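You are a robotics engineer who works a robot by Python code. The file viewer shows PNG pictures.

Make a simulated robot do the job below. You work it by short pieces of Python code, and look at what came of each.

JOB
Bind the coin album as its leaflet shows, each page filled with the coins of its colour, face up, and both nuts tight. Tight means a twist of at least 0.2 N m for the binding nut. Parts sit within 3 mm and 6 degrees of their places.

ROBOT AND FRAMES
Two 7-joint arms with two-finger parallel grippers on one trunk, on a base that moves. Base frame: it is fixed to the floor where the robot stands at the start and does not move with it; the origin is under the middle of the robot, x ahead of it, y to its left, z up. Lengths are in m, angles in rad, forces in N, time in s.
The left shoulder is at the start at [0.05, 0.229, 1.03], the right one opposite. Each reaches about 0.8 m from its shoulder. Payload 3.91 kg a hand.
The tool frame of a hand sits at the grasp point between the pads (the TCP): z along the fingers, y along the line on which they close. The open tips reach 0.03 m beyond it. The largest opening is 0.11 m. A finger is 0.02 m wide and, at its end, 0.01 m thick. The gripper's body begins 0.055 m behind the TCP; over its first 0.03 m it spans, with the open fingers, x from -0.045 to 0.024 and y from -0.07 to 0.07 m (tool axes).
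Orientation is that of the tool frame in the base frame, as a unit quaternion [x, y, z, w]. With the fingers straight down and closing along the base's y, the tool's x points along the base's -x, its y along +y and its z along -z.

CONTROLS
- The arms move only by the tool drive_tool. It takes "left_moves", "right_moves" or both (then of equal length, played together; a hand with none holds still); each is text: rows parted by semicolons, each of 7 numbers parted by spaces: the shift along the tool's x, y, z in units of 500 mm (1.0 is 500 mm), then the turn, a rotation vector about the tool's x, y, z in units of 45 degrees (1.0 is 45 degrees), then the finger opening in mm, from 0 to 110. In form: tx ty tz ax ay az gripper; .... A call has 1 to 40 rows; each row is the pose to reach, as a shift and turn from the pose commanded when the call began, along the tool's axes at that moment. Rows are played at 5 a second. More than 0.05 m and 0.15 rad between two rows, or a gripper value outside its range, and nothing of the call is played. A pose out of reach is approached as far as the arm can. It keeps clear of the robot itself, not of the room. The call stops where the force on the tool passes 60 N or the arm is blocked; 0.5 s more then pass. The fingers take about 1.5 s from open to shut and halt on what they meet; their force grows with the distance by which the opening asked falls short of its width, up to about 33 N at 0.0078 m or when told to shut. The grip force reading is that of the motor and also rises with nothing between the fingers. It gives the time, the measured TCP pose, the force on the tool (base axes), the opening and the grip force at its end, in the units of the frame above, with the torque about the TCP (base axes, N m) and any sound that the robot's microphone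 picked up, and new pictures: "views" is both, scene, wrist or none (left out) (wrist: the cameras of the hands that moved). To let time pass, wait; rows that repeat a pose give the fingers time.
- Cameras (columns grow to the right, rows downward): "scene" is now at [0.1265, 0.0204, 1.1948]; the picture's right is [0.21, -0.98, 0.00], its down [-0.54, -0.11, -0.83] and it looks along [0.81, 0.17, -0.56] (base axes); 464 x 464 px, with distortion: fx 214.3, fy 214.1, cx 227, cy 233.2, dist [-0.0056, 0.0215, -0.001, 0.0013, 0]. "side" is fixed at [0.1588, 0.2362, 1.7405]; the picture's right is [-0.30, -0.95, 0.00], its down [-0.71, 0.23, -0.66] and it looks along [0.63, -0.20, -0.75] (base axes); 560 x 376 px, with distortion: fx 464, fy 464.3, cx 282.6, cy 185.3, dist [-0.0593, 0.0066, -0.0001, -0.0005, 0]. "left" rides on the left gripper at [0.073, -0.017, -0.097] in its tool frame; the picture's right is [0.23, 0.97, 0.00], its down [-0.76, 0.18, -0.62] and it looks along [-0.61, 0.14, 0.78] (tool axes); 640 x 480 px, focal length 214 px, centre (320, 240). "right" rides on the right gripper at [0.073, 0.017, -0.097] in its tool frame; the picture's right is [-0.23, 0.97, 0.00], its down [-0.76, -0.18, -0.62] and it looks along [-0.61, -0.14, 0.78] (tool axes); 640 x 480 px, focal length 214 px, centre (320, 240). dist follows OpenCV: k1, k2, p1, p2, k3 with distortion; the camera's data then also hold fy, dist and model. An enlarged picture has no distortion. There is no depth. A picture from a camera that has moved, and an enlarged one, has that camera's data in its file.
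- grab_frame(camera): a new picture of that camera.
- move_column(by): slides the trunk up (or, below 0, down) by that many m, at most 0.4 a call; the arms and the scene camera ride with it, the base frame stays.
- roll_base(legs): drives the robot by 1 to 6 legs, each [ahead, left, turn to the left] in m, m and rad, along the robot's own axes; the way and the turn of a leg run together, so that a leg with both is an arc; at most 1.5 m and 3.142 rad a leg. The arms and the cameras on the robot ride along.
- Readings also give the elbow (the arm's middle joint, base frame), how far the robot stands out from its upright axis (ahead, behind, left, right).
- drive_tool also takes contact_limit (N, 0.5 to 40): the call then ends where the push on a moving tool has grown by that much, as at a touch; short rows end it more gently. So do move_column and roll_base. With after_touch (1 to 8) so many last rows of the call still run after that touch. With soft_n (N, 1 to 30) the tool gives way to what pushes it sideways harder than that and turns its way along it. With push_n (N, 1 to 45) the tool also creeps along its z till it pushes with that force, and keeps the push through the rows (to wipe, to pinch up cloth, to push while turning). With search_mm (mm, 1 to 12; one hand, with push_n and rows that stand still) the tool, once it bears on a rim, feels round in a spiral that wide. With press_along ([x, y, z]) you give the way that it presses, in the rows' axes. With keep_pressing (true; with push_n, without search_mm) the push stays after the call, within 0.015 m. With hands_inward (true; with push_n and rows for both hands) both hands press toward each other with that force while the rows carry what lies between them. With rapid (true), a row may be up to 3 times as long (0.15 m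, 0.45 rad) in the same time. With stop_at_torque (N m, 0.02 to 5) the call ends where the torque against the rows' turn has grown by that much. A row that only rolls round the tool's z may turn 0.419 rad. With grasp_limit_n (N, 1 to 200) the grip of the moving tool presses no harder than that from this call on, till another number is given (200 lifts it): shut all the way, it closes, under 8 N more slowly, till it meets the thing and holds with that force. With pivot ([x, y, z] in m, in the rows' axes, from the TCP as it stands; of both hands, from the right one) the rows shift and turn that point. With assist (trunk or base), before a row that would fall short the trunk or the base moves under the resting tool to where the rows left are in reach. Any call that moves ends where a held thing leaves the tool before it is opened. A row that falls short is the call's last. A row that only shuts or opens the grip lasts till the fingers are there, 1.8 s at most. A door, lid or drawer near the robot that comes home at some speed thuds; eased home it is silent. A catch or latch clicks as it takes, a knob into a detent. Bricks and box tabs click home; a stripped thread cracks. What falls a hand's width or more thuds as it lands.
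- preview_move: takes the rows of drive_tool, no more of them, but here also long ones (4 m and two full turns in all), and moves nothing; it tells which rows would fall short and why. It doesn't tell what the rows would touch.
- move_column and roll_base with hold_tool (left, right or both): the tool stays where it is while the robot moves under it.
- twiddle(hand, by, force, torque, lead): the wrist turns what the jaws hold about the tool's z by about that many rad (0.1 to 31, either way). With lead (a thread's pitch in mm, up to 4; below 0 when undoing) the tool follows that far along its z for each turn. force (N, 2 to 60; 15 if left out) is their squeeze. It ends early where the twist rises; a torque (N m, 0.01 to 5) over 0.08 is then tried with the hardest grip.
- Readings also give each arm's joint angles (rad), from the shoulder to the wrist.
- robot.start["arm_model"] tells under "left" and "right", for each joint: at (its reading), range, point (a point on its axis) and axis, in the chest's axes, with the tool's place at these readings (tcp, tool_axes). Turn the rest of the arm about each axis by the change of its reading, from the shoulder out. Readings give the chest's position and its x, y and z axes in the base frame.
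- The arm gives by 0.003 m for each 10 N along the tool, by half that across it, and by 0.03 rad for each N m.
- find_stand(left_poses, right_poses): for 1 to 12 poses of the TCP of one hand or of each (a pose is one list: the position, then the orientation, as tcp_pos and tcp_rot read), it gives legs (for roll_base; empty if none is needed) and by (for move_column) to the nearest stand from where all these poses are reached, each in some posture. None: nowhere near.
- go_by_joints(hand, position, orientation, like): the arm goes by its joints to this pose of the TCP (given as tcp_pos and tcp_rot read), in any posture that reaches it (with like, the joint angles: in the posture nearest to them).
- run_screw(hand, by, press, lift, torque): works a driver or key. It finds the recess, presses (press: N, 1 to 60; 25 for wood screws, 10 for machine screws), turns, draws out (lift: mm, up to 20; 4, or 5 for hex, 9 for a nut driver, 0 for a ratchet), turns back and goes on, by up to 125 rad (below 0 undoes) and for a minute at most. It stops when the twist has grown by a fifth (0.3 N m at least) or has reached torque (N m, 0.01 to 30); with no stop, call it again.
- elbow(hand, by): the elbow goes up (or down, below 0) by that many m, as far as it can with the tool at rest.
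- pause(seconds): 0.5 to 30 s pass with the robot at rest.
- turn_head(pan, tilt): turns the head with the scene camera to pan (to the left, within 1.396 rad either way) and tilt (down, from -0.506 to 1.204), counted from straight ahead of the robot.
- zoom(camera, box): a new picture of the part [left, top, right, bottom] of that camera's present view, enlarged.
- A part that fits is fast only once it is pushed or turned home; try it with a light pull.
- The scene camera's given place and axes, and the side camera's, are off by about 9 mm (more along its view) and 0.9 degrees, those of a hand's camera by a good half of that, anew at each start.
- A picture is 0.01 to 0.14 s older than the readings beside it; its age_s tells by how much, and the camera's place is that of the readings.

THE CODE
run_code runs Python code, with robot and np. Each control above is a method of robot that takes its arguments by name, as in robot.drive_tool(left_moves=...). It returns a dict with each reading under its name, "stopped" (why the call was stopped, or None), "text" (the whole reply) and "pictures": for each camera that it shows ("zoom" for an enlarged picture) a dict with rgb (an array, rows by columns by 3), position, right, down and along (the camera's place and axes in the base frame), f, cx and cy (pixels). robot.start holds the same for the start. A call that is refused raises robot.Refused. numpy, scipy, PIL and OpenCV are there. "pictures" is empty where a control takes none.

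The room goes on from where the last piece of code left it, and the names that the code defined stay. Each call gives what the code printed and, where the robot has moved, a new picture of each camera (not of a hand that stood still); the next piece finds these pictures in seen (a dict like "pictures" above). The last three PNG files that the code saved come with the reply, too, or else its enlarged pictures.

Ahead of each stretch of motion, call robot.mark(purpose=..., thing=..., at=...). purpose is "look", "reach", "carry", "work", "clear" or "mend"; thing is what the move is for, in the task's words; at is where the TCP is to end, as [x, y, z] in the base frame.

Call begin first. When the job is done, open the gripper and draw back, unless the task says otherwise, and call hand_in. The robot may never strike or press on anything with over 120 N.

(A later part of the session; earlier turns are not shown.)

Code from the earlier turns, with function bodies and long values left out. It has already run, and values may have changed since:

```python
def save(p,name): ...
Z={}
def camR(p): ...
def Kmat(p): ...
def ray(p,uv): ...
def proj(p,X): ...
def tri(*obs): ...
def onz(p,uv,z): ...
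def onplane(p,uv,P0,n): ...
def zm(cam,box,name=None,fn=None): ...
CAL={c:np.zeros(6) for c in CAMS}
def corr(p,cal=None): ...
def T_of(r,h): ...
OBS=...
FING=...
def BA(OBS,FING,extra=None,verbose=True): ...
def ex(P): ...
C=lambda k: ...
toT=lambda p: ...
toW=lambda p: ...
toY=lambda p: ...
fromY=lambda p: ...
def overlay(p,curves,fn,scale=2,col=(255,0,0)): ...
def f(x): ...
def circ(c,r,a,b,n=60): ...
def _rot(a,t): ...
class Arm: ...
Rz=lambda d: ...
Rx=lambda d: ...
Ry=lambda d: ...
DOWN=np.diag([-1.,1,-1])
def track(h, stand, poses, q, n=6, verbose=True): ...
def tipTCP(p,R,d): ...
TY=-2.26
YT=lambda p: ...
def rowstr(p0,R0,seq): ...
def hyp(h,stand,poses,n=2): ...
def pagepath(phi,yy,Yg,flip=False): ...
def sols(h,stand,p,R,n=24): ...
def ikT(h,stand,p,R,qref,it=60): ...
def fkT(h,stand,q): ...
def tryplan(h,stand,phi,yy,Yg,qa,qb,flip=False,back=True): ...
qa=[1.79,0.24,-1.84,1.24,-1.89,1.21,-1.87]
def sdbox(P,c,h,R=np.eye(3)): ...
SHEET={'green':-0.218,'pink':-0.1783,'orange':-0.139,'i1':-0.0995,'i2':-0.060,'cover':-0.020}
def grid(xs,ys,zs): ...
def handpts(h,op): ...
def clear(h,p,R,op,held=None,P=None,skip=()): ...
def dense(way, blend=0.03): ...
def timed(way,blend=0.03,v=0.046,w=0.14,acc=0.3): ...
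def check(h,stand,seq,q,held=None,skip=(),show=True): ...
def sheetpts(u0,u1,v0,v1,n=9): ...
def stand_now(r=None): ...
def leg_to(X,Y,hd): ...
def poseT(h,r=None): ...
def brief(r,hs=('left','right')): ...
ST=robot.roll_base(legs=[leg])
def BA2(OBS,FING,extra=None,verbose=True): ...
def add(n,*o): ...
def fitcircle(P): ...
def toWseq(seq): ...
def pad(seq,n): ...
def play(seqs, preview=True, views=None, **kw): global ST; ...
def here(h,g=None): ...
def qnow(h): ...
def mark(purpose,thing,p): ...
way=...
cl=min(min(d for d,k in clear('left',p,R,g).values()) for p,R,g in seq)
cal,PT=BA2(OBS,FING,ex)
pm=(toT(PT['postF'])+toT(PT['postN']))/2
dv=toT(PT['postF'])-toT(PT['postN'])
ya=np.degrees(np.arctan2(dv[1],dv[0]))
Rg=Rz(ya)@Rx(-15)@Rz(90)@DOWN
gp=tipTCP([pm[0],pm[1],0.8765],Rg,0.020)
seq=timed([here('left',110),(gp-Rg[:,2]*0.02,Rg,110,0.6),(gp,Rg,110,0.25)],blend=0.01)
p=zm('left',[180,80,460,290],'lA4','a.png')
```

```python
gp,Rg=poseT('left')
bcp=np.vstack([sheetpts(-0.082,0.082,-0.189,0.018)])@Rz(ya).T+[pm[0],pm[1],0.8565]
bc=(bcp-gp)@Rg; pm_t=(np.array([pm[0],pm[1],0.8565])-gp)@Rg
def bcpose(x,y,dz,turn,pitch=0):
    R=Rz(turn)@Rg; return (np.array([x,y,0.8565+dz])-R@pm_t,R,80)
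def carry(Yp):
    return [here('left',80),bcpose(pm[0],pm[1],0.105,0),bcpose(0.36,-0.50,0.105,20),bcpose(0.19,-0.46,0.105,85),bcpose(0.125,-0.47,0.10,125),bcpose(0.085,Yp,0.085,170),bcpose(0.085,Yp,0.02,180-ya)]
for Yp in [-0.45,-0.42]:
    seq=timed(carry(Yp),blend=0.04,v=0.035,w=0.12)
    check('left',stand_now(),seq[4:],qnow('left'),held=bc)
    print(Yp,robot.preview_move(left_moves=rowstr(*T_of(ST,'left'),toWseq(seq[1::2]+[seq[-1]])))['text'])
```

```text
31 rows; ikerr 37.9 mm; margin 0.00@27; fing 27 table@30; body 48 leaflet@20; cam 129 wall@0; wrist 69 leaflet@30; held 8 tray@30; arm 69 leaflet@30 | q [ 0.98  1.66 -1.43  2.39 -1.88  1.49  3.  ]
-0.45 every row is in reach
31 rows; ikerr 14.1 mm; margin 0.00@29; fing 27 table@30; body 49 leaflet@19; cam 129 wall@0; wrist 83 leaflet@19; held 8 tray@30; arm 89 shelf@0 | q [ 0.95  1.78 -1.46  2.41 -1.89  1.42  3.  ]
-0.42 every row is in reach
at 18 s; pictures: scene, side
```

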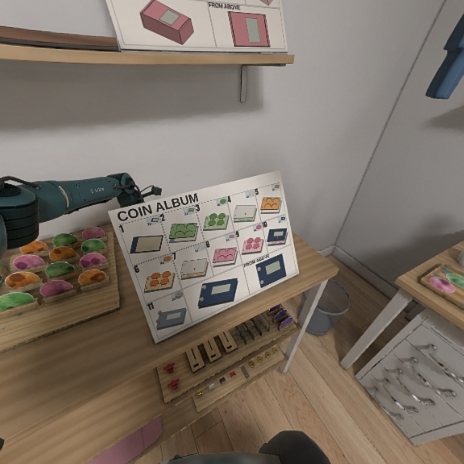

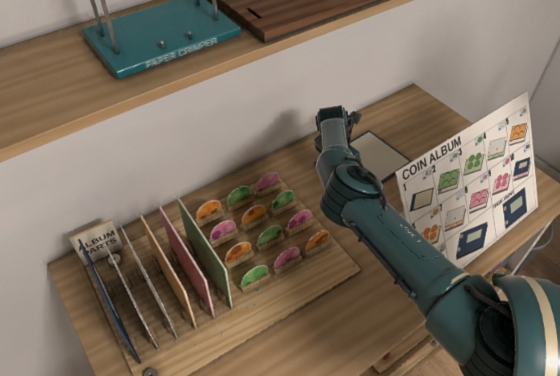

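```python
PHI=35
R_rack=Rz(TY)@np.array([[1,0,0],[0,0,1],[0,-1,0]]).T   # columns u,v,n in table axes
R_flat=np.array([[0,1,0],[-1,0,0],[0,0,1]]).T
def page_grip(phi=PHI,u=0.10,vtop=0.076,depth=0.016):
    Rt=R_rack.T@Rz(TY)@Ry(-phi)@DOWN      # tool in page frame
    return np.array([u,vtop-depth,0])-Rt[:,2]*0.03,Rt
def tool_from(pp,Rp,G): return (np.array(pp)+Rp@G[0],Rp@G[1])
def page_way(ytray,album,G,g=0):
    o=YT([0.0825,ytray,0.9435])
    return [(*tool_from(o,R_rack,G),g),(*tool_from(o+[0,0,0.045],R_rack,G),g),(*tool_from(o+R_rack[:,0]*-0.20+[0,0,0.06],R_rack,G),g),
            (*tool_from(np.array(album)+[0.02,0,0.10],R_flat,G),g),(*tool_from(np.array(album)+[0,0,0.04],R_flat,G),g),(*tool_from(np.array(album)+[0,0,0.015],R_flat,G),g)]
def hypseq(h,stand,seq,step=2):
    s=seq[::step]+[seq[-1]]
    o,_=hyp(h,stand,[('',p,R) for p,R,g in s[:40]],n=1);return o['text'][:260]
G=page_grip();pgpts=(sheetpts(-0.012,0.182,-0.076,0.076)-G[0])@G[1]
for B,Yp in [((-0.335,-0.22,15,1.2),-0.42),((-0.34,-0.19,15,1.2),-0.43),((-0.34,-0.17,20,1.22),-0.43)]:
    for nm in ['green','i1','cover']:
        way=page_way(SHEET[nm],(0.075,Yp,0.86),G)
        seq=timed(way,blend=0.04)
        check('right',B,seq[3:],np.array(qa),held=pgpts,skip=(nm,))
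        rel=(way[-1][0]-way[-1][1][:,2]*0.04,way[-1][1],20)
        print(B,nm,hypseq('right',B,[way[0]]+seq+[rel]*2+seq[::-1],step=2))
```

```text
22 rows; ikerr 539.5 mm; margin 0.00@7; fing 4 table@21; body 32 table@18; cam 28 table@19; wrist 76 table@21; held 14 tray@21; arm 149 leaflet@0 | q [ 1.38 -0.4  -2.57  2.51 -2.86  2.01 -1.2 ]
(-0.335, -0.22, 15, 1.2) green right hand would fall short: row 7, 8, 9, 10, 11, 12, 13, 14, 15, 16, 17, 18, 19, 20, 21, 22 (row 7: joint 4 at its end (1 is at the shoulder); short by 0.02 m and 0.209 rad; another posture of the arm reaches the last pose; with assist the robot looks for a p
22 rows; ikerr 539.5 mm; margin 0.00@11; fing 4 table@21; body 32 table@18; cam 28 table@19; wrist 76 table@21; held -2 orange@5; arm 157 shelf@0 | q [ 1.38 -0.4  -2.57  2.51 -2.86  2.01 -1.2 ]
(-0.335, -0.22, 15, 1.2) i1 right hand would fall short: row 9, 10, 11, 12, 13, 14, 15, 16, 17, 18, 19, 20 (row 9: joint 3, 4 at its end (1 is at the shoulder); short by 0.024 m and 0.192 rad; another posture of the arm reaches the last pose; with assist the robot looks for a place from 
22 rows; ikerr 539.5 mm; margin 0.00@12; fing 4 table@21; body 32 table@18; cam 28 table@19; wrist 76 table@21; held -2 i1@7; arm 154 shelf@0 | q [ 1.38 -0.4  -2.57  2.51 -2.86  2.01 -1.2 ]
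(-0.335, -0.22, 15, 1.2) cover right hand would fall short: row 9, 10, 11, 12, 13, 14, 15, 16, 17, 18, 19, 20 (row 9: joint 3, 4, 6 at its end (1 is at the shoulder); short by 0.005 m and 0.035 rad; another posture of the arm reaches the last pose; with assist the robot looks for a place fr
22 rows; ikerr 603.4 mm; margin 0.00@6; fing 4 table@21; body 32 table@18; cam 28 table@19; wrist 76 table@21; held 14 tray@21; arm 142 leaflet@8 | q [ 1.36 -0.4  -2.57  2.51 -2.86  2.01 -1.09]
(-0.34, -0.19, 15, 1.2) green right hand would fall short: row 6, 7, 8, 9, 10, 11, 12, 13, 14, 15, 16, 17, 18, 19, 20, 21, 22, 23 (row 6: joint 4 at its end (1 is at the shoulder); short by 0.007 m and 0.07 rad; another posture of the arm reaches the last pose; with assist the robot looks 
22 rows; ikerr 603.4 mm; margin 0.00@9; fing 4 table@21; body 32 table@18; cam 28 table@19; wrist 76 table@21; held -1 pink@9; arm 157 shelf@0 | q [ 1.36 -0.4  -2.57  2.51 -2.86  2.01 -1.09]
(-0.34, -0.19, 15, 1.2) i1 right hand would fall short: row 8, 9, 10, 11, 12, 13, 14, 15, 16, 17, 18, 19, 20, 21 (row 8: joint 4 at its end (1 is at the shoulder); short by 0.021 m and 0.175 rad; another posture of the arm reaches the last pose; with assist the robot looks for a place f
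22 rows; ikerr 603.4 mm; margin 0.00@11; fing 4 table@21; body 32 table@18; cam 28 table@19; wrist 76 table@21; held 1 i2@4; arm 154 shelf@0 | q [ 1.36 -0.4  -2.57  2.51 -2.86  2.01 -1.09]
(-0.34, -0.19, 15, 1.2) cover right hand would fall short: row 9, 10, 11, 12, 13, 14, 15, 16, 17, 18, 19, 20 (row 9: joint 3, 4 at its end (1 is at the shoulder); short by 0.025 m and 0.157 rad; another posture of the arm reaches the last pose; with assist the robot looks for a place from 
22 rows; ikerr 652.5 mm; margin 0.00@4; fing 4 table@21; body 32 table@18; cam 28 table@19; wrist 76 table@21; held 14 tray@21; arm 139 leaflet@7 | q [ 1.17 -0.4  -2.57  2.47 -2.4   2.01 -0.66]
(-0.34, -0.17, 20, 1.22) green right hand would fall short: row 6, 7, 8, 9, 10, 11, 12, 13, 14, 15, 16, 17, 18, 19, 20, 21, 22, 23 (row 6: joint 4 at its end (1 is at the shoulder); short by 0.028 m and 0.279 rad; another posture of the arm reaches the last pose; with assist the robot looks
22 rows; ikerr 652.7 mm; margin 0.00@8; fing 4 table@21; body 32 table@18; cam 28 table@19; wrist 76 table@21; held -1 pink@9; arm 157 shelf@0 | q [ 1.17 -0.4  -2.57  2.47 -2.4   2.01 -0.66]
(-0.34, -0.17, 20, 1.22) i1 right hand would fall short: row 7, 8, 9, 10, 11, 12, 13, 14, 15, 16, 17, 18, 19, 20, 21, 22 (row 7: joint 4 at its end (1 is at the shoulder); short by 0.016 m and 0.122 rad; another posture of the arm reaches the last pose; with assist the robot looks for a 
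22 rows; ikerr 653.0 mm; margin 0.00@10; fing 4 table@21; body 32 table@18; cam 28 table@19; wrist 76 table@21; held 1 i2@4; arm 154 shelf@0 | q [ 1.17 -0.4  -2.57  2.47 -2.41  2.01 -0.67]
(-0.34, -0.17, 20, 1.22) cover right hand would fall short: row 8, 9, 10, 11, 12, 13, 14, 15, 16, 17, 18, 19, 20, 21 (row 8: joint 3, 4 at its end (1 is at the shoulder); short by 0.012 m and 0.07 rad; another posture of the arm reaches the last pose; with assist the robot looks for a place
at 18 s; pictures: scene, side
```

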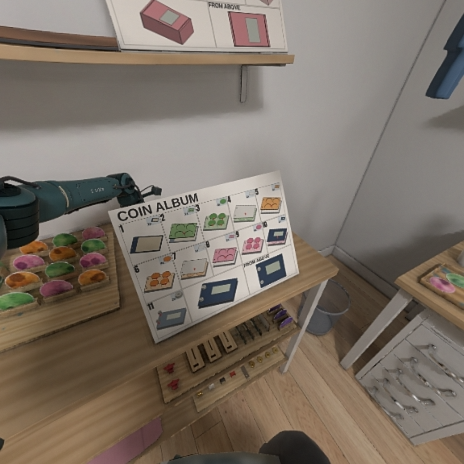

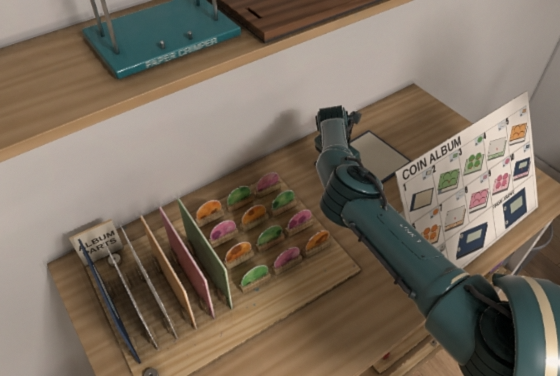

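```python
def gpose(gp_,Rp,G):
    # tool pose with the finger tip centre at gp_ and the page turned as Rp
    R=Rp@G[1];return (np.array(gp_,float)-R[:,2]*0.03,R)
def page_way(ytray,album,G,g=0,ysw=-0.41):
    o=YT([0.0825,ytray,0.9435]);tip=o+R_rack@(G[0]+G[1][:,2]*0.03)
    Rh=Ry(90)@R_flat
    tp=np.array(album)+R_flat@(G[0]+G[1][:,2]*0.03)
    W=[(tip,R_rack),(tip+[0,0,0.045],R_rack),(tip+R_rack[:,0]*-0.21+[0,0,0.05],R_rack),
       ((0.085,ysw+0.02,1.045),Ry(-10)@Rz(-15)@Rh),((0.06,ysw,1.0),Ry(-45)@Rh),((0.03,(ysw+tp[1])/2,0.94),Ry(-75)@Rh),(tp+[0,0,0.04],R_flat),(tp+[0,0,0.015],R_flat)]
    return [(*gpose(p,R,G),g) for p,R in W]
print((Ry(90)@R_flat).T)
for B,Yp in [((-0.335,-0.19,15,1.26),-0.44),((-0.335,-0.16,15,1.24),-0.45)]:
    for nm in ['green','cover']:
        way=page_way(SHEET[nm],(0.075,Yp,0.86),G)
        seq=timed(way,blend=0.03)
        sh=np.array([B[0],B[1],B[3]])+Rz(B[2])@[0.05,-0.229,0]
        d=[np.linalg.norm(p-R[:,2]*0.19-sh) for p,R,g in seq];print('wrist-shoulder',round(min(d),3),round(max(d),3))
        check('right',B,seq[3:],np.array(qa),held=pgpts,skip=(nm,))
        rel=(way[-1][0]-way[-1][1][:,2]*0.04,way[-1][1],20)
        print(B,nm,hypseq('right',B,[way[0]]+seq+[rel]*2+seq[::-1],step=2))
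```

```text
[[ 0.  1.  0.]
 [-0.  0.  1.]
 [ 1.  0.  0.]]
wrist-shoulder 0.23 0.474
26 rows; ikerr 667.0 mm; margin 0.00@10; fing 4 table@25; body 41 table@23; cam 29 table@23; wrist 76 table@25; held 13 tray@25; arm 79 strut@25 | q [ 2.27  2.57 -2.57  1.87 -2.86 -1.08 -3.  ]
(-0.335, -0.19, 15, 1.26) green right hand would fall short: row 8, 11, 12, 13, 14, 15, 16, 17, 18, 19, 20, 21, 22, 31, 32 (row 8: joint 7 at its end (1 is at the shoulder); short by 0.005 m and 0.052 rad; another posture of the arm reaches the last pose; with assist the robot looks for a pl
wrist-shoulder 0.238 0.565
26 rows; ikerr 667.0 mm; margin 0.00@11; fing 4 table@25; body 41 table@23; cam 29 table@23; wrist 76 table@25; held 13 tray@25; arm 79 strut@25 | q [ 2.27  2.57 -2.57  1.87 -2.86 -1.08 -3.  ]
(-0.335, -0.19, 15, 1.26) cover right hand would fall short: row 9, 11, 12, 13, 14, 15, 16, 17, 18, 19, 20, 21, 22, 27, 28, 29, 30, 31, 32 (row 9: joint 7 at its end (1 is at the shoulder); short by 0.053 m and 0.227 rad; another posture of the arm reaches the last pose; with assist the robo
wrist-shoulder 0.228 0.465
26 rows; ikerr 617.6 mm; margin 0.00@10; fing 4 table@25; body 41 table@23; cam 29 table@23; wrist 76 table@25; held 13 tray@25; arm 74 table@25 | q [ 2.25  2.57 -2.57  1.83 -2.86 -1.09 -3.  ]
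(-0.335, -0.16, 15, 1.24) green right hand would fall short: row 8, 12, 13, 14, 15, 16, 17, 18, 19, 20, 21, 22 (row 8: joint 7 at its end (1 is at the shoulder); short by 0.015 m and 0.122 rad; another posture of the arm reaches the last pose; with assist the robot looks for a place from whi
wrist-shoulder 0.234 0.546
26 rows; ikerr 617.6 mm; margin 0.00@10; fing 4 table@25; body 41 table@23; cam 29 table@23; wrist 76 table@25; held 13 tray@25; arm 74 table@25 | q [ 2.25  2.57 -2.57  1.83 -2.86 -1.09 -3.  ]
(-0.335, -0.16, 15, 1.24) cover right hand would fall short: row 8, 12, 13, 14, 15, 16, 17, 18, 19, 20, 21, 22, 28, 29, 30, 31, 32 (row 8: joint 7 at its end (1 is at the shoulder); short by 0.003 m and 0.017 rad; another posture of the arm reaches the last pose; with assist the robot looks
at 18 s; pictures: scene, side
```

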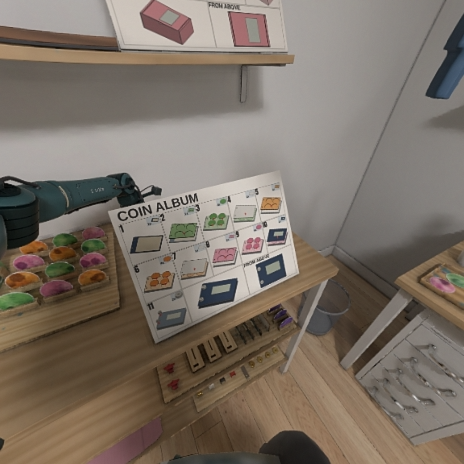

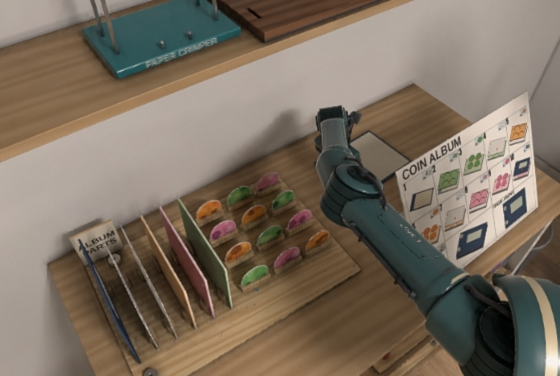

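```python
R_rack0=Rz(-TY)@R_rack
def page_way(ytray,album,G,g=0,mids=None):
    o=YT([0.0825,ytray,0.9435]);tip=o+R_rack@(G[0]+G[1][:,2]*0.03)
    tp=np.array(album)+R_flat@(G[0]+G[1][:,2]*0.03)
    W=[(tip,R_rack),(tip+[0,0,0.045],R_rack),(tip+R_rack[:,0]*-0.21+[0,0,0.05],R_rack)]
    W+=[(p,Rz(a)@Rx(-b)@R_rack0) for p,a,b in mids]+[(tp+[0,0,0.04],R_flat),(tp+[0,0,0.015],R_flat)]
    return [(*gpose(p,R,G),g) for p,R in W]
M1=[((0.11,-0.26,1.02),5,45),((0.09,-0.33,0.97),35,80),((0.04,-0.34,0.935),70,88)]
M2=[((0.11,-0.26,1.02),20,40),((0.07,-0.33,0.97),55,70)]
for B,Yp in [((-0.335,-0.19,15,1.24),-0.44),((-0.335,-0.22,15,1.24),-0.44),((-0.31,-0.2,5,1.24),-0.44)]:
  for M in (M1,M2):
    for nm in ['green','cover']:
        way=page_way(SHEET[nm],(0.075,Yp,0.86),G,mids=M)
        seq=timed(way,blend=0.03)
        sh=np.array([B[0],B[1],B[3]])+Rz(B[2])@[0.05,-0.229,0]
        d=[np.linalg.norm(p-R[:,2]*0.19-sh) for p,R,g in seq]
        rel=(way[-1][0]-way[-1][1][:,2]*0.04,way[-1][1],20)
        print(B,nm,round(min(d),3),round(max(d),3),hypseq('right',B,[way[0]]+seq+[rel]*2+seq[::-1],step=2)[:190])
print('stepping')
for B,Yp in [((-0.535,-0.22,15,1.2),-0.44),((-0.535,-0.22,15,1.12),-0.44)]:
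  for M in (M1,M2):
    for nm in ['green','cover']:
        way=page_way(SHEET[nm],(0.075,Yp,0.86),G,mids=M)[2:]
        seq=timed(way,blend=0.03)
        rel=(way[-1][0]-way[-1][1][:,2]*0.04,way[-1][1],20)
        print(B,nm,hypseq('right',B,[way[0]]+seq+[rel]*2+seq[::-1],step=2)[:190])
        check('right',B,seq,np.array(qa),held=pgpts,skip=(nm,))
```

```text
(-0.335, -0.19, 15, 1.24) green 0.28 0.472 right hand would fall short: row 10, 11, 12, 13, 14, 15, 16, 17, 18, 19, 20, 21, 22 (row 10: joint 3, 6 at its end (1 is at the shoulder); short by 0.026 m and 0.209 rad; another posture of 
(-0.335, -0.19, 15, 1.24) cover 0.289 0.563 right hand would fall short: row 10, 11, 12, 13, 14, 15, 16, 17, 18, 19, 20, 21, 22 (row 10: joint 3, 6 at its end (1 is at the shoulder); short by 0.026 m and 0.209 rad; another posture of 
(-0.335, -0.19, 15, 1.24) green 0.23 0.472 right hand would fall short: row 10, 11, 12, 13, 14, 15, 16, 17, 18, 19, 20 (row 10: joint 3, 4, 6 at its end (1 is at the shoulder); short by 0.037 m and 0.262 rad; another posture of the a
(-0.335, -0.19, 15, 1.24) cover 0.23 0.563 right hand would fall short: row 10, 11, 12, 13, 14, 15, 16, 17, 18, 19, 20 (row 10: joint 3, 4, 6 at its end (1 is at the shoulder); short by 0.036 m and 0.262 rad; another posture of the a
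(-0.335, -0.22, 15, 1.24) green 0.296 0.48 right hand would fall short: row 10, 11, 12, 13, 14, 15, 16, 17, 18, 19, 20, 21, 22 (row 10: joint 3, 6 at its end (1 is at the shoulder); short by 0.017 m and 0.14 rad; another posture of t
(-0.335, -0.22, 15, 1.24) cover 0.298 0.58 right hand would fall short: row 10, 11, 12, 13, 14, 15, 16, 17, 18, 19, 20, 21, 22 (row 10: joint 3, 6 at its end (1 is at the shoulder); short by 0.018 m and 0.14 rad; another posture of t
(-0.335, -0.22, 15, 1.24) green 0.243 0.48 right hand would fall short: row 10, 11, 12, 13, 14, 15, 16, 17, 18, 19, 20 (row 10: joint 3, 6 at its end (1 is at the shoulder); short by 0.029 m and 0.209 rad; another posture of the arm 
(-0.335, -0.22, 15, 1.24) cover 0.243 0.58 right hand would fall short: row 10, 11, 12, 13, 14, 15, 16, 17, 18, 19, 20 (row 10: joint 3, 6 at its end (1 is at the shoulder); short by 0.028 m and 0.209 rad; another posture of the arm 
(-0.31, -0.2, 5, 1.24) green 0.3 0.491 right hand would fall short: row 10, 11, 12, 13, 14, 15, 16, 17, 18, 19, 20, 21, 22 (row 10: joint 3, 6 at its end (1 is at the shoulder); short by 0.014 m and 0.105 rad; another posture of 
(-0.31, -0.2, 5, 1.24) cover 0.3 0.588 right hand would fall short: row 10, 11, 12, 13, 14, 15, 16, 17, 18, 19, 20, 21, 22 (row 10: joint 3, 6 at its end (1 is at the shoulder); short by 0.015 m and 0.105 rad; another posture of 
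(-0.31, -0.2, 5, 1.24) green 0.246 0.491 right hand would fall short: row 10, 11, 12, 13, 14, 15, 16, 17, 18, 19, 20 (row 10: joint 3, 6 at its end (1 is at the shoulder); short by 0.023 m and 0.175 rad; another posture of the arm 
(-0.31, -0.2, 5, 1.24) cover 0.246 0.588 right hand would fall short: row 10, 11, 12, 13, 14, 15, 16, 17, 18, 19, 20 (row 10: joint 3, 6 at its end (1 is at the shoulder); short by 0.023 m and 0.175 rad; another posture of the arm 
stepping
(-0.535, -0.22, 15, 1.2) green right hand would fall short: row 9, 10, 11, 12, 13, 14, 15, 16, 17, 18 (row 9: joint 3, 5 at its end (1 is at the shoulder); short by 0.032 m and 0.279 rad; another posture of the arm reache
23 rows; ikerr 450.5 mm; margin 0.00@13; fing 4 table@22; body 38 table@16; cam 30 table@21; wrist 76 table@22; held 13 tray@22; arm 130 table@12 | q [ 1.76  0.04 -2.57  2.19 -2.86  1.79 -1.38]
(-0.535, -0.22, 15, 1.2) cover right hand would fall short: row 9, 10, 11, 12, 13, 14, 15, 16, 17, 18 (row 9: joint 3, 5 at its end (1 is at the shoulder); short by 0.032 m and 0.279 rad; another posture of the arm reache
23 rows; ikerr 450.5 mm; margin 0.00@13; fing 4 table@22; body 38 table@16; cam 30 table@21; wrist 76 table@22; held 13 tray@22; arm 130 table@12 | q [ 1.76  0.04 -2.57  2.19 -2.86  1.79 -1.38]
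(-0.535, -0.22, 15, 1.2) green right hand would fall short: row 8, 9, 10, 11, 12, 13, 14, 15, 16, 17 (row 8: joint 3, 5 at its end (1 is at the shoulder); short by 0.036 m and 0.262 rad; another posture of the arm reaches
21 rows; ikerr 407.5 mm; margin 0.00@11; fing 4 table@20; body 41 table@18; cam 30 table@19; wrist 76 table@20; held 13 tray@20; arm 179 table@11 | q [ 1.72  0.18 -2.57  2.15 -2.86  1.73 -1.53]
(-0.535, -0.22, 15, 1.2) cover right hand would fall short: row 8, 9, 10, 11, 12, 13, 14, 15, 16, 17 (row 8: joint 3, 5 at its end (1 is at the shoulder); short by 0.035 m and 0.262 rad; another posture of the arm reaches
21 rows; ikerr 407.5 mm; margin 0.00@11; fing 4 table@20; body 41 table@18; cam 30 table@19; wrist 76 table@20; held 13 tray@20; arm 179 table@11 | q [ 1.72  0.18 -2.57  2.15 -2.86  1.73 -1.53]
(-0.535, -0.22, 15, 1.12) green right hand would fall short: row 9, 10, 11, 12, 13, 14, 15, 16, 17, 18 (row 9: joint 3, 5 at its end (1 is at the shoulder); short by 0.025 m and 0.227 rad; another posture of the arm reache
23 rows; ikerr 642.8 mm; margin 0.00@13; fing 4 table@22; body 38 table@16; cam 30 table@21; wrist 76 table@22; held 13 tray@22; arm 128 table@13 | q [ 1.49  1.36 -2.42  2.51 -2.86  1.13 -2.63]
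(-0.535, -0.22, 15, 1.12) cover right hand would fall short: row 9, 10, 11, 12, 13, 14, 15, 16, 17, 18 (row 9: joint 3, 5 at its end (1 is at the shoulder); short by 0.025 m and 0.227 rad; another posture of the arm reache
23 rows; ikerr 642.8 mm; margin 0.00@13; fing 4 table@22; body 38 table@16; cam 30 table@21; wrist 76 table@22; held 13 tray@22; arm 129 table@13 | q [ 1.49  1.36 -2.42  2.51 -2.86  1.13 -2.63]
(-0.535, -0.22, 15, 1.12) green right hand would fall short: row 8, 9, 10, 11, 12, 13, 14, 15, 16, 17 (row 8: joint 3, 5 at its end (1 is at the shoulder); short by 0.023 m and 0.175 rad; another posture of the arm reaches
21 rows; ikerr 634.7 mm; margin 0.00@12; fing 4 table@20; body 41 table@18; cam 30 table@19; wrist 76 table@20; held 13 tray@20; arm 168 table@13 | q [ 1.35  1.38 -2.26  2.51 -2.86  1.09 -2.65]
(-0.535, -0.22, 15, 1.12) cover right hand would fall short: row 8, 9, 10, 11, 12, 13, 14, 15, 16, 17 (row 8: joint 3, 5 at its end (1 is at the shoulder); short by 0.023 m and 0.175 rad; another posture of the arm reaches
21 rows; ikerr 634.7 mm; margin 0.00@12; fing 4 table@20; body 41 table@18; cam 30 table@19; wrist 76 table@20; held 13 tray@20; arm 168 table@13 | q [ 1.35  1.38 -2.26  2.51 -2.86  1.09 -2.65]
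at 18 s; pictures: scene, side
```

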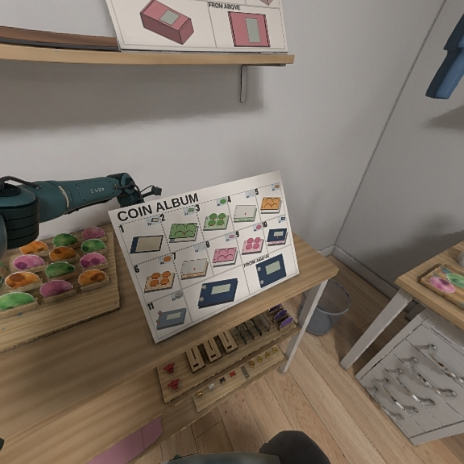

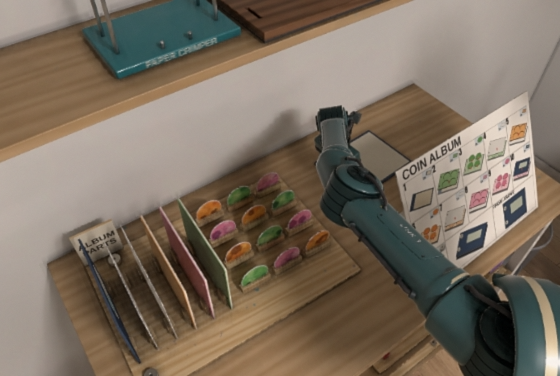

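```python
def hypq(h,stand,qstart,seq,step=3):
    q0=qnow(h);q1,e,m=ikT(h,stand,seq[0][0],seq[0][1],qstart)
    qm=q1.copy();qm[4]=q0[4];qm[6]=q0[6]
    pre=[fkT(h,stand,q0+(qm-q0)*s)[:2] for s in np.linspace(0,1,6)[1:]]+[fkT(h,stand,qm+(q1-qm)*s)[:2] for s in np.linspace(0,1,5)[1:]]
    s=pre+[(p,R) for p,R,g in seq[::step]+[seq[-1]]]
    try: o,_=hyp(h,stand,[('',p,R) for p,R in s[:40]],n=1);return o['text'][:200]
    except robot.Refused as e: return 'refused '+str(e)
qb=[1.56,0.26,-1.46,1.24,0.96,-1.42,1.17]
for B,Yp in [((-0.335,-0.22,15,1.24),-0.44),((-0.335,-0.22,15,1.2),-0.44),((-0.335,-0.22,15,1.2),-0.42)]:
    for nm in ['green','cover']:
        way=page_way(SHEET[nm],(0.075,Yp,0.86),G,mids=M1)
        seq=timed(way,blend=0.03)
        sh=np.array([B[0],B[1],B[3]])+Rz(B[2])@[0.05,-0.229,0]
        d=[np.linalg.norm(p-R[:,2]*0.19-sh) for p,R,g in seq]
        rel=(way[-1][0]-way[-1][1][:,2]*0.04,way[-1][1],20)
        print(B,Yp,nm,round(min(d),3),round(max(d),3),hypq('right',B,qb,[way[0]]+seq+[rel]*2,step=2))
        check('right',B,seq[3:],ikT('right',B,seq[3][0],seq[3][1],qb)[0],held=pgpts,skip=(nm,))
```

```text
(-0.335, -0.22, 15, 1.24) -0.44 green 0.296 0.48 right hand would fall short: row 9, 10, 11, 12, 13, 14, 15, 16, 17, 18, 19, 20, 21, 22, 23, 24, 25, 26 (row 9: the arm is stretched; short by 0.043 m and 3.019 rad; another posture of the arm reaches 
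25 rows; ikerr 654.7 mm; margin 0.00@13; fing 4 table@24; body 38 table@18; cam 30 table@23; wrist 76 table@24; held 13 tray@24; arm 92 table@24 | q [ 0.86  0.9  -2.49  1.96 -1.42 -1.66  0.76]
(-0.335, -0.22, 15, 1.24) -0.44 cover 0.298 0.58 right hand would fall short: row 9, 10, 11, 12, 13, 14, 15, 16, 17, 18, 19, 20, 21 (row 9: the arm is stretched; short by 0.048 m and 3.316 rad; another posture of the arm reaches the last pose; with 
25 rows; ikerr 654.4 mm; margin 0.00@13; fing 4 table@24; body 38 table@18; cam 30 table@23; wrist 76 table@24; held 13 tray@24; arm 92 table@24 | q [ 0.86  0.9  -2.49  1.96 -1.42 -1.66  0.76]
(-0.335, -0.22, 15, 1.2) -0.44 green 0.261 0.478 right hand would fall short: row 9, 10, 11, 12, 13, 14, 15, 16, 17, 18, 19, 20, 21 (row 9: the arm is stretched; short by 0.044 m and 2.932 rad; another posture of the arm reaches the last pose; with 
25 rows; ikerr 635.8 mm; margin 0.00@14; fing 4 table@24; body 38 table@18; cam 30 table@23; wrist 76 table@24; held 13 tray@24; arm 65 leaflet@24 | q [ 1.22  0.74 -2.57  2.3  -1.42 -1.96  0.77]
(-0.335, -0.22, 15, 1.2) -0.44 cover 0.261 0.579 right hand would fall short: row 9, 10, 11, 12, 13, 14, 15, 16, 17, 18, 19, 20, 21 (row 9: the arm is stretched; short by 0.049 m and 3.246 rad; another posture of the arm reaches the last pose; with 
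25 rows; ikerr 635.8 mm; margin 0.00@14; fing 4 table@24; body 38 table@18; cam 30 table@23; wrist 76 table@24; held 13 tray@24; arm 65 leaflet@24 | q [ 1.22  0.73 -2.57  2.31 -1.42 -1.96  0.77]
(-0.335, -0.22, 15, 1.2) -0.42 green 0.261 0.478 right hand would fall short: row 9, 10, 11, 12, 13, 14, 15, 16, 17, 18, 19, 20, 21 (row 9: the arm is stretched; short by 0.044 m and 2.932 rad; another posture of the arm reaches the last pose; with 
25 rows; ikerr 592.7 mm; margin 0.00@14; fing 4 table@24; body 38 table@18; cam 30 table@23; wrist 76 table@24; held 14 tray@24; arm 71 leaflet@24 | q [ 1.04  0.83 -2.57  2.14 -1.34 -1.76  0.68]
(-0.335, -0.22, 15, 1.2) -0.42 cover 0.261 0.579 right hand would fall short: row 9, 10, 11, 12, 13, 14, 15, 16, 17, 18, 19, 20, 21 (row 9: the arm is stretched; short by 0.049 m and 3.246 rad; another posture of the arm reaches the last pose; with 
25 rows; ikerr 593.0 mm; margin 0.00@14; fing 4 table@24; body 38 table@18; cam 30 table@23; wrist 76 table@24; held 14 tray@24; arm 71 leaflet@24 | q [ 1.05  0.83 -2.57  2.14 -1.34 -1.76  0.68]
at 18 s; pictures: scene, side
```

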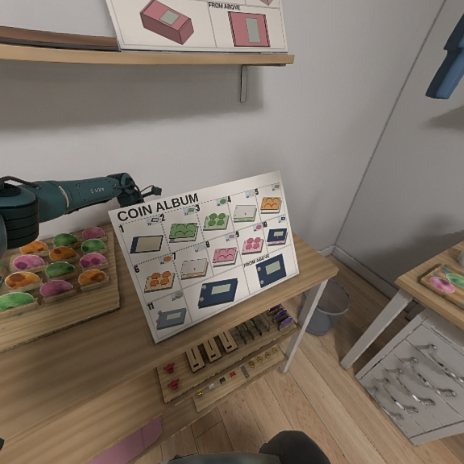

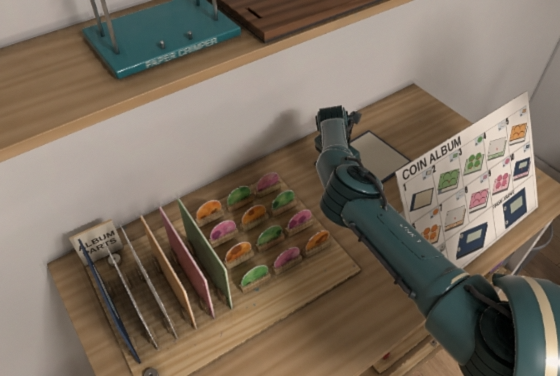

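```python
def page_grip(phi=PHI,u=0.10,vtop=0.076,depth=0.016,flip=True):
    Rt=R_rack.T@Rz(TY)@Ry(-phi)@DOWN@(Rz(180) if flip else np.eye(3))
    return np.array([u,vtop-depth,0])-Rt[:,2]*0.03,Rt
def hypseq2(h,stand,pre,seq,step=2):
    s=[(p,R) for p,R in pre]+[(p,R) for p,R,g in seq[::step]+[seq[-1]]]
    try: o,_=hyp(h,stand,[('',p,R) for p,R in s[:40]],n=1);return o['text'][:200]
    except robot.Refused as e: return 'refused '+str(e)
GF=page_grip();pgF=(sheetpts(-0.012,0.182,-0.076,0.076)-GF[0])@GF[1]
M3=[((0.10,-0.30,1.045),70,10),((0.06,-0.35,0.99),90,50)]
M4=[((0.10,-0.30,1.04),55,20),((0.06,-0.35,0.98),85,55)]
M5=[((0.09,-0.30,1.02),55,40)]
qf=np.array(qa);qf[6]+=np.pi
for B,Yp,k0 in [((-0.535,-0.22,15,1.2),-0.44,2),((-0.48,-0.22,15,1.2),-0.44,2),((-0.335,-0.17,15,1.24),-0.45,0)]:
  for M in (M3,M4,M5):
    for nm in ['green']:
        way=page_way(SHEET[nm],(0.075,Yp,0.86),GF,mids=M)[k0:]
        seq=timed(way,blend=0.03)
        rel=(way[-1][0]-way[-1][1][:,2]*0.04,way[-1][1],20)
        pre=[(way[0][0],way[0][1]@Rz(a)) for a in (180,90)]
        print(B,nm,hypseq2('right',B,pre,[way[0]]+seq+[rel]*2+seq[::-1],step=2))
        check('right',B,seq,ikT('right',B,seq[0][0],seq[0][1],qf)[0],held=pgF,skip=(nm,))
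```

```text
(-0.535, -0.22, 15, 1.2) green right hand would fall short: row 2, 3, 4, 5, 6, 7, 8, 9 (row 2: joint 7 at its end (1 is at the shoulder); short by 0.0 m and 0.401 rad; another posture of the arm reaches the last pose; with assist t
24 rows; ikerr 26.9 mm; margin 0.00@17; fing 4 table@23; body 28 table@21; cam 131 table@23; wrist 76 table@23; held 13 tray@23; arm 108 table@23 | q [-0.19  0.74 -0.34  1.76 -2.35 -0.26 -1.74]
(-0.535, -0.22, 15, 1.2) green right hand would fall short: row 2, 3, 4, 5, 6, 7, 8, 9 (row 2: joint 7 at its end (1 is at the shoulder); short by 0.0 m and 0.401 rad; another posture of the arm reaches the last pose; with assist t
22 rows; ikerr 92.0 mm; margin 0.00@15; fing 4 table@21; body 28 table@19; cam 131 table@21; wrist 76 table@21; held 13 tray@21; arm 108 table@21 | q [-0.19  0.74 -0.34  1.76 -2.35 -0.26 -1.74]
(-0.535, -0.22, 15, 1.2) green right hand would fall short: row 2, 3, 4, 5, 6, 7, 8, 9, 10, 11, 12, 13, 14, 15, 16, 17, 18, 19, 20, 21, 22, 23, 24, 25 (row 2: joint 7 at its end (1 is at the shoulder); short by 0.0 m and 0.401 rad;
20 rows; ikerr 623.1 mm; margin 0.00@11; fing 4 table@19; body 29 table@18; cam 131 table@19; wrist 76 table@19; held 13 tray@19; arm 128 table@19 | q [-0.29  0.58 -0.18  1.85 -2.86 -0.08 -0.94]
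(-0.48, -0.22, 15, 1.2) green right hand would fall short: row 2, 3, 4, 5, 6, 7, 8, 9, 10, 11, 12, 13, 14, 15, 16, 17, 18, 19, 20, 21, 22, 23, 24, 25, 26, 27, 28, 29 (row 2: joint 3, 7 at its end (1 is at the shoulder); short by 0
24 rows; ikerr 450.9 mm; margin 0.00@16; fing 4 table@23; body 28 table@21; cam 131 table@23; wrist 76 table@23; held 13 tray@23; arm 108 table@23 | q [-0.4   0.68 -0.23  1.9  -2.44 -0.26 -1.75]
(-0.48, -0.22, 15, 1.2) green right hand would fall short: row 2, 3, 4, 5, 6, 7, 8, 9, 10, 11 (row 2: joint 3, 7 at its end (1 is at the shoulder); short by 0.001 m and 0.157 rad; another posture of the arm reaches the last pose; 
22 rows; ikerr 541.3 mm; margin 0.00@14; fing 4 table@21; body 28 table@19; cam 131 table@21; wrist 76 table@21; held 13 tray@21; arm 108 table@21 | q [-0.41  0.66 -0.21  1.9  -2.54 -0.25 -1.67]
(-0.48, -0.22, 15, 1.2) green right hand would fall short: row 2, 3, 4, 5, 6, 7, 8, 9, 10, 18, 19, 20, 21, 22, 23, 24, 25 (row 2: joint 3, 7 at its end (1 is at the shoulder); short by 0.001 m and 0.157 rad; another posture of the
20 rows; ikerr 786.1 mm; margin 0.00@11; fing 4 table@19; body 29 table@18; cam 131 table@19; wrist 76 table@19; held 13 tray@19; arm 194 table@12 | q [ 0.69  1.37 -1.93  2.51 -2.86  1.33  0.38]
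(-0.335, -0.17, 15, 1.24) green right hand would fall short: row 2, 3, 4, 5, 6, 7, 8, 9, 10, 11, 12, 13, 14, 15, 16, 17, 18, 19, 20, 21, 22, 23, 24, 25, 26, 27, 28, 29, 30, 31, 32, 33, 34 (row 2: joint 3, 7 at its end (1 is at the s
29 rows; ikerr 408.0 mm; margin 0.00@17; fing 4 table@28; body 28 table@26; cam 119 shelf@2; wrist 76 table@28; held 9 tray@0; arm 109 shelf@1 | q [ 2.02  2.55 -2.57  2.14 -2.79 -0.62 -1.65]
(-0.335, -0.17, 15, 1.24) green right hand would fall short: row 2, 3, 4, 5, 6, 7, 8, 9, 10, 11, 12, 13, 14, 15, 16, 17, 18, 19, 20, 21, 22, 23, 24, 25, 26, 27, 28, 29, 30, 31, 32 (row 2: joint 3, 7 at its end (1 is at the shoulder)
27 rows; ikerr 403.2 mm; margin 0.00@10; fing 4 table@26; body 28 table@24; cam 119 shelf@2; wrist 76 table@26; held 9 tray@0; arm 108 shelf@1 | q [ 2.03  2.56 -2.57  2.13 -2.81 -0.61 -1.63]
(-0.335, -0.17, 15, 1.24) green right hand would fall short: row 2, 3, 4, 5, 6, 7, 8, 9, 10, 11, 12, 13, 14, 15, 16, 17, 18, 19, 20, 21, 22, 23, 24, 25, 26, 27, 28, 29, 30, 31 (row 2: joint 3, 7 at its end (1 is at the shoulder); sh
26 rows; ikerr 699.8 mm; margin 0.00@10; fing 4 table@25; body 29 table@24; cam 119 shelf@2; wrist 76 table@25; held 9 tray@0; arm 109 shelf@1 | q [ 1.25 -0.4  -2.57  2.51 -2.86  2.01  2.16]
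at 18 s; pictures: scene, side
```

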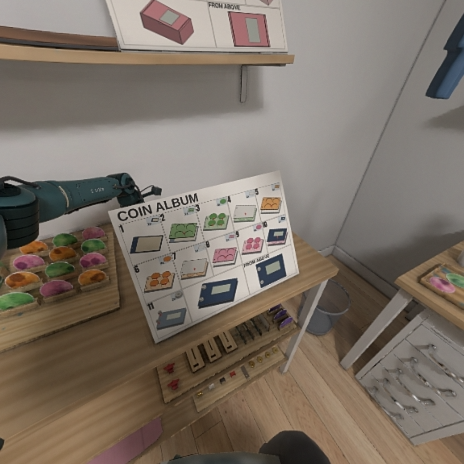

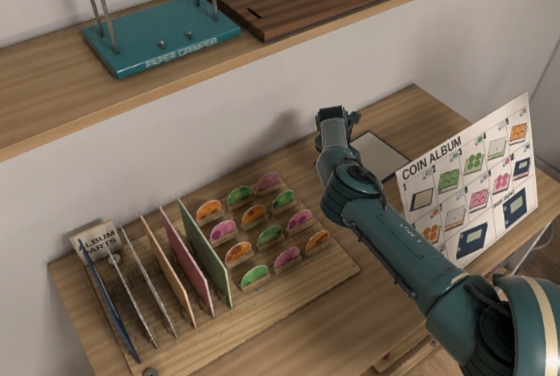

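```python
for B,Yp,k0 in [((-0.535,-0.22,15,1.2),-0.44,2),((-0.56,-0.24,15,1.15),-0.44,2),((-0.48,-0.22,15,1.2),-0.44,2),((-0.335,-0.17,15,1.24),-0.45,0)]:
  for mi,M in enumerate((M3,M4,M5)):
    for fl in (True,False):
        Gx=page_grip(flip=fl)
        way=page_way(SHEET['green'],(0.075,Yp,0.86),Gx,mids=M)[k0:]
        seq=timed(way,blend=0.03)
        rel=(way[-1][0]-way[-1][1][:,2]*0.04,way[-1][1],20)
        pre=[(way[0][0],way[0][1]@Rz(a)) for a in (180,-90)] if fl else []
        print(B,mi,fl,hypseq2('right',B,pre,[way[0]]+seq+[rel]*2+seq[::-1],step=2)[:170])
```

```text
(-0.535, -0.22, 15, 1.2) 0 True every row is in reach
(-0.535, -0.22, 15, 1.2) 0 False right hand would fall short: row 6, 7, 8, 9, 10, 11, 12, 13, 14, 15, 16, 17, 18, 19, 20, 21, 22, 23 (row 6: joint 7 at its end (1 is at the shoulder); short by 0.01 m and
(-0.535, -0.22, 15, 1.2) 1 True every row is in reach
(-0.535, -0.22, 15, 1.2) 1 False right hand would fall short: row 9, 10, 11, 12, 13, 14, 15, 16, 17 (row 9: joint 5, 7 at its end (1 is at the shoulder); short by 0.029 m and 0.192 rad; another posture o
(-0.535, -0.22, 15, 1.2) 2 True right hand would fall short: row 9, 10, 11, 12, 13, 14, 15, 16, 17, 18, 19 (row 9: joint 5 at its end (1 is at the shoulder); short by 0.011 m and 0.07 rad; another postu
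(-0.535, -0.22, 15, 1.2) 2 False right hand would fall short: row 7, 8, 9, 10, 11, 12, 13, 14, 15, 16, 17 (row 7: joint 5 at its end (1 is at the shoulder); short by 0.011 m and 0.07 rad; another posture
(-0.56, -0.24, 15, 1.15) 0 True every row is in reach
(-0.56, -0.24, 15, 1.15) 0 False right hand would fall short: row 6, 7, 8, 9, 10, 11, 12, 13, 14, 15, 16, 17, 18, 19, 20, 21, 22, 23 (row 6: joint 7 at its end (1 is at the shoulder); short by 0.012 m an
(-0.56, -0.24, 15, 1.15) 1 True every row is in reach
(-0.56, -0.24, 15, 1.15) 1 False right hand would fall short: row 9, 10, 11, 12, 13, 14, 15, 16, 17 (row 9: joint 5, 7 at its end (1 is at the shoulder); short by 0.015 m and 0.105 rad; another posture o
(-0.56, -0.24, 15, 1.15) 2 True right hand would fall short: row 10, 11, 12, 13, 14, 15, 16, 17, 18 (row 10: joint 5 at its end (1 is at the shoulder); short by 0.037 m and 0.279 rad; another posture of
(-0.56, -0.24, 15, 1.15) 2 False right hand would fall short: row 8, 9, 10, 11, 12, 13, 14, 15, 16 (row 8: joint 5 at its end (1 is at the shoulder); short by 0.04 m and 0.244 rad; another posture of the
(-0.48, -0.22, 15, 1.2) 0 True right hand would fall short: row 12 (row 12: joint 5 at its end (1 is at the shoulder); short by 0.02 m and 0.14 rad; another posture of the arm reaches the last pose; wi
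(-0.48, -0.22, 15, 1.2) 0 False right hand would fall short: row 6, 7, 8, 9, 10, 11, 12, 13, 14, 15, 16, 17, 18, 19, 20, 21, 22 (row 6: joint 7 at its end (1 is at the shoulder); short by 0.006 m and 0.
(-0.48, -0.22, 15, 1.2) 1 True right hand would fall short: row 11 (row 11: joint 5 at its end (1 is at the shoulder); short by 0.03 m and 0.244 rad; another posture of the arm reaches the last pose; w
(-0.48, -0.22, 15, 1.2) 1 False right hand would fall short: row 9, 10, 11, 12, 13, 14, 15, 16, 17 (row 9: joint 5 at its end (1 is at the shoulder); short by 0.036 m and 0.262 rad; another posture of t
(-0.48, -0.22, 15, 1.2) 2 True right hand would fall short: row 9, 10, 11, 12, 13, 14, 15, 16, 17, 18, 19 (row 9: joint 5 at its end (1 is at the shoulder); short by 0.017 m and 0.105 rad; another post
(-0.48, -0.22, 15, 1.2) 2 False right hand would fall short: row 7, 8, 9, 10, 11, 12, 13, 14, 15, 16, 17 (row 7: joint 5 at its end (1 is at the shoulder); short by 0.017 m and 0.105 rad; another postur
(-0.335, -0.17, 15, 1.24) 0 True right hand would fall short: row 12, 13, 14, 15, 16, 17, 18, 19, 20, 21, 22, 23, 24, 25, 26, 27, 28, 29, 30, 31 (row 12: joint 4 at its end (1 is at the shoulder); short 
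(-0.335, -0.17, 15, 1.24) 0 False right hand would fall short: row 9, 10, 11, 12, 13, 14, 15, 16, 17, 18, 19, 20, 21, 22, 23 (row 9: joint 7 at its end (1 is at the shoulder); short by 0.007 m and 0.122 r
(-0.335, -0.17, 15, 1.24) 1 True right hand would fall short: row 9, 10, 11, 12, 13, 14, 15, 16, 17, 18, 19, 20, 21, 22, 23, 24, 25, 26 (row 9: joint 4 at its end (1 is at the shoulder); short by 0.014 m
(-0.335, -0.17, 15, 1.24) 1 False right hand would fall short: row 7, 8, 9, 10, 11, 12, 13, 14, 15, 16, 17, 18, 19, 20, 21, 22, 23, 24 (row 7: joint 4 at its end (1 is at the shoulder); short by 0.014 m a
(-0.335, -0.17, 15, 1.24) 2 True right hand would fall short: row 9, 10, 11, 12, 13, 14, 15, 16, 17, 18, 19, 20, 21, 22, 23, 24, 25 (row 9: joint 4 at its end (1 is at the shoulder); short by 0.018 m and
(-0.335, -0.17, 15, 1.24) 2 False right hand would fall short: row 7, 8, 9, 10, 11, 12, 13, 14, 15, 16, 17, 18, 19, 20, 21, 22, 23 (row 7: joint 4 at its end (1 is at the shoulder); short by 0.019 m and 0
at 18 s; pictures: scene, side
```

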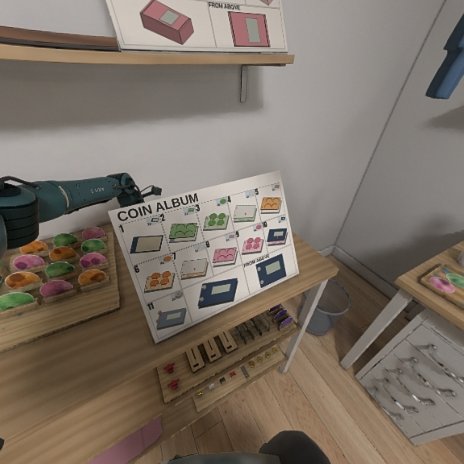

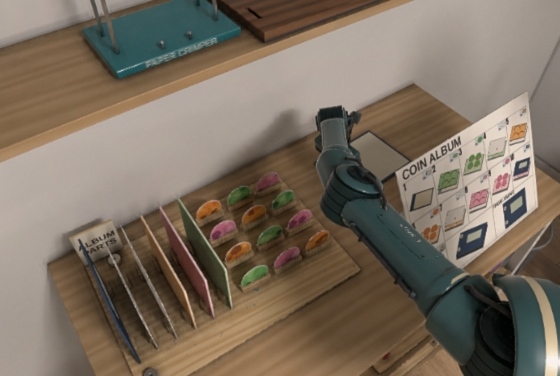

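```python
Yp=-0.42
mark('carry','back cover',bcpose(0.075,Yp,0,180-ya)[0])
p,R,_=here('left')
r=play({'left':[(p+[0,0,d],R,80) for d in (0.004,0.009,0.014,0.019,0.024)]},contact_limit=10);brief(ST,['left'])
zm('left',[180,0,540,270],'lA5','a.png')
```

```text
t 18.9 stopped: None stand [ -0.345  -0.577 -44.399   1.198]
left T [ 0.3955 -0.6922  0.9199] z [ 0.019  -0.2557 -0.9666] w 0.0951 gf 32.7 F [ 0.2 -1.1 -1.4] M [ 0.15 -0.02  0.03] q [1.529, 0.77, -1.93, 0.738, -1.091, 1.112, -0.874] elb [ 0.16 -0.47  1.18]
>> left joints allow a turn about the tool's z of: [2.094, -4.014]
at 19 s; pictures: scene, left, side, a.png
```

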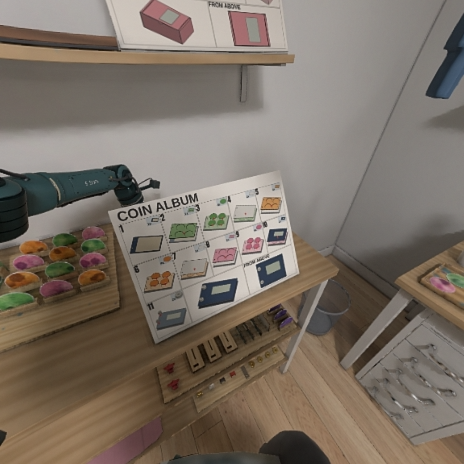

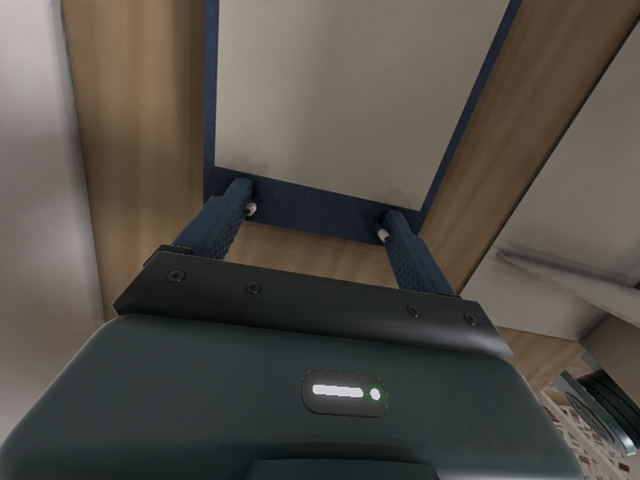

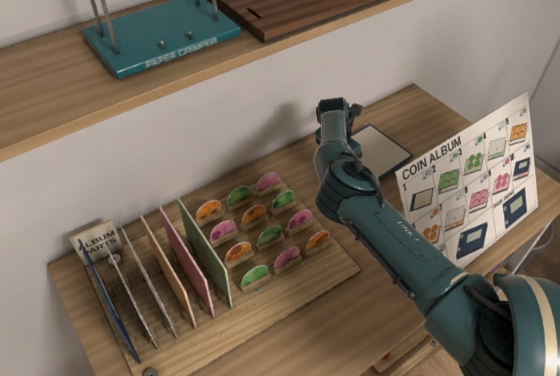

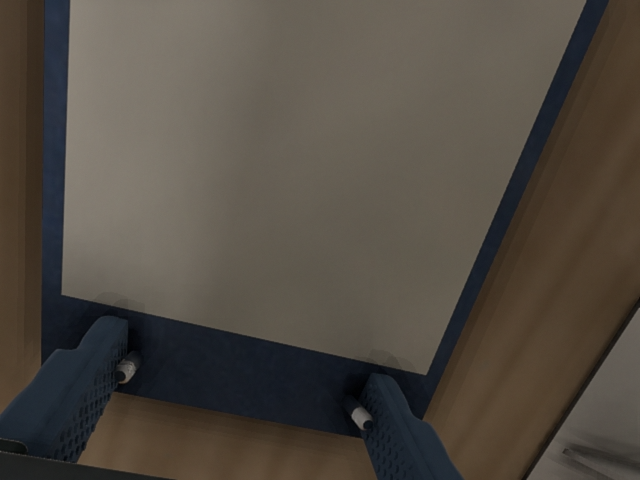

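```python
way=[here('left',80),bcpose(pm[0],pm[1]+0.01,0.108,0),bcpose(0.36,-0.50,0.108,20),bcpose(0.19,-0.46,0.108,85),bcpose(0.125,-0.46,0.103,125),bcpose(0.075,Yp-0.01,0.088,170),bcpose(0.073,Yp,0.018,180-ya)]
seq=timed(way,blend=0.035,v=0.035,w=0.12)
check('left',stand_now(),seq[2:],qnow('left'),held=bc)
r=play({'left':seq});brief(ST,['left'])
```

```text
33 rows; ikerr 25.5 mm; margin 0.00@26; fing 25 table@32; body 58 leaflet@21; cam 126 wall@0; wrist 91 leaflet@20; held 6 green@21; arm 70 leaflet@0 | q [ 0.97  1.78 -1.49  2.45 -1.92  1.41  3.  ]
t 26.2 stopped: None stand [ -0.345  -0.576 -44.396   1.199]
left T [ 0.073  -0.4251  0.9146] z [-0.0058  0.2568 -0.9665] w 0.0951 gf 33.0 F [ 0.3 -0.  -1.8] M [-0.11  0.03 -0.01] q [1.747, 1.84, -2.182, 2.445, -1.976, 1.587, 3.011] elb [ 0.02 -0.19  1.18]
>> left joints allow a turn about the tool's z of: [5.934, 0.0]
at 26 s; pictures: scene, left, side
```

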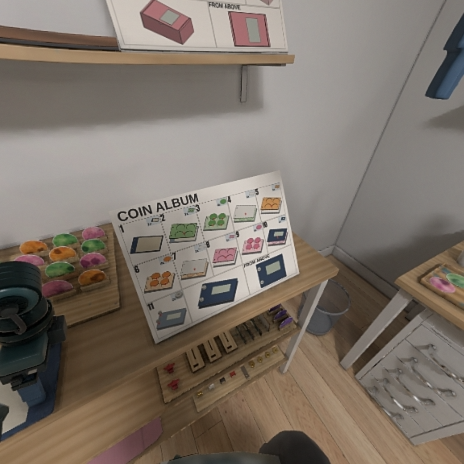

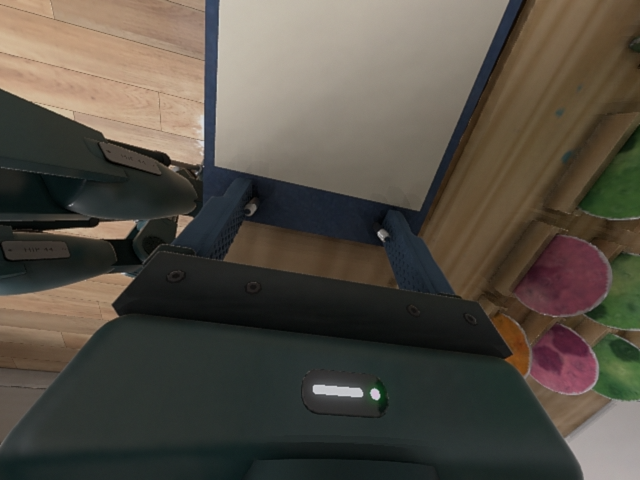

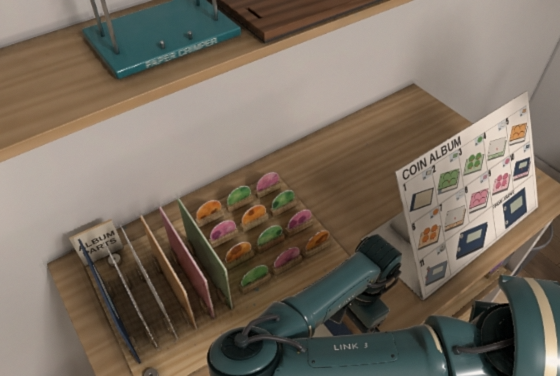

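```python
p,R=poseT('left');Q=bc@R.T+p;print(Q[[0,8,72,80]])
pic=zm('left',[380,0,640,330],'lA6');c=corr(pic)
overlay(c,[toW(np.array([toT(PT['trayFL'])+(toT(PT['trayFR'])-toT(PT['trayFL']))*s for s in np.linspace(0.3,1,10)])),toW(Q[[0,8,80,72,0]])],'a.png',scale=1)
d=zm('side',[60,190,260,376],'dA2','b.png');print(np.abs(d['rgb'][:230,250:430].astype(float)-Z['dA_pages']['rgb'][:230,250:430]).mean())
```

```text
[[ 0.1543 -0.2317  0.8741]
 [ 0.1546 -0.4387  0.8742]
 [-0.0097 -0.232   0.8751]
 [-0.0094 -0.439   0.8752]]
9.804452495974235
at 26 s; pictures: a.png, b.png
```

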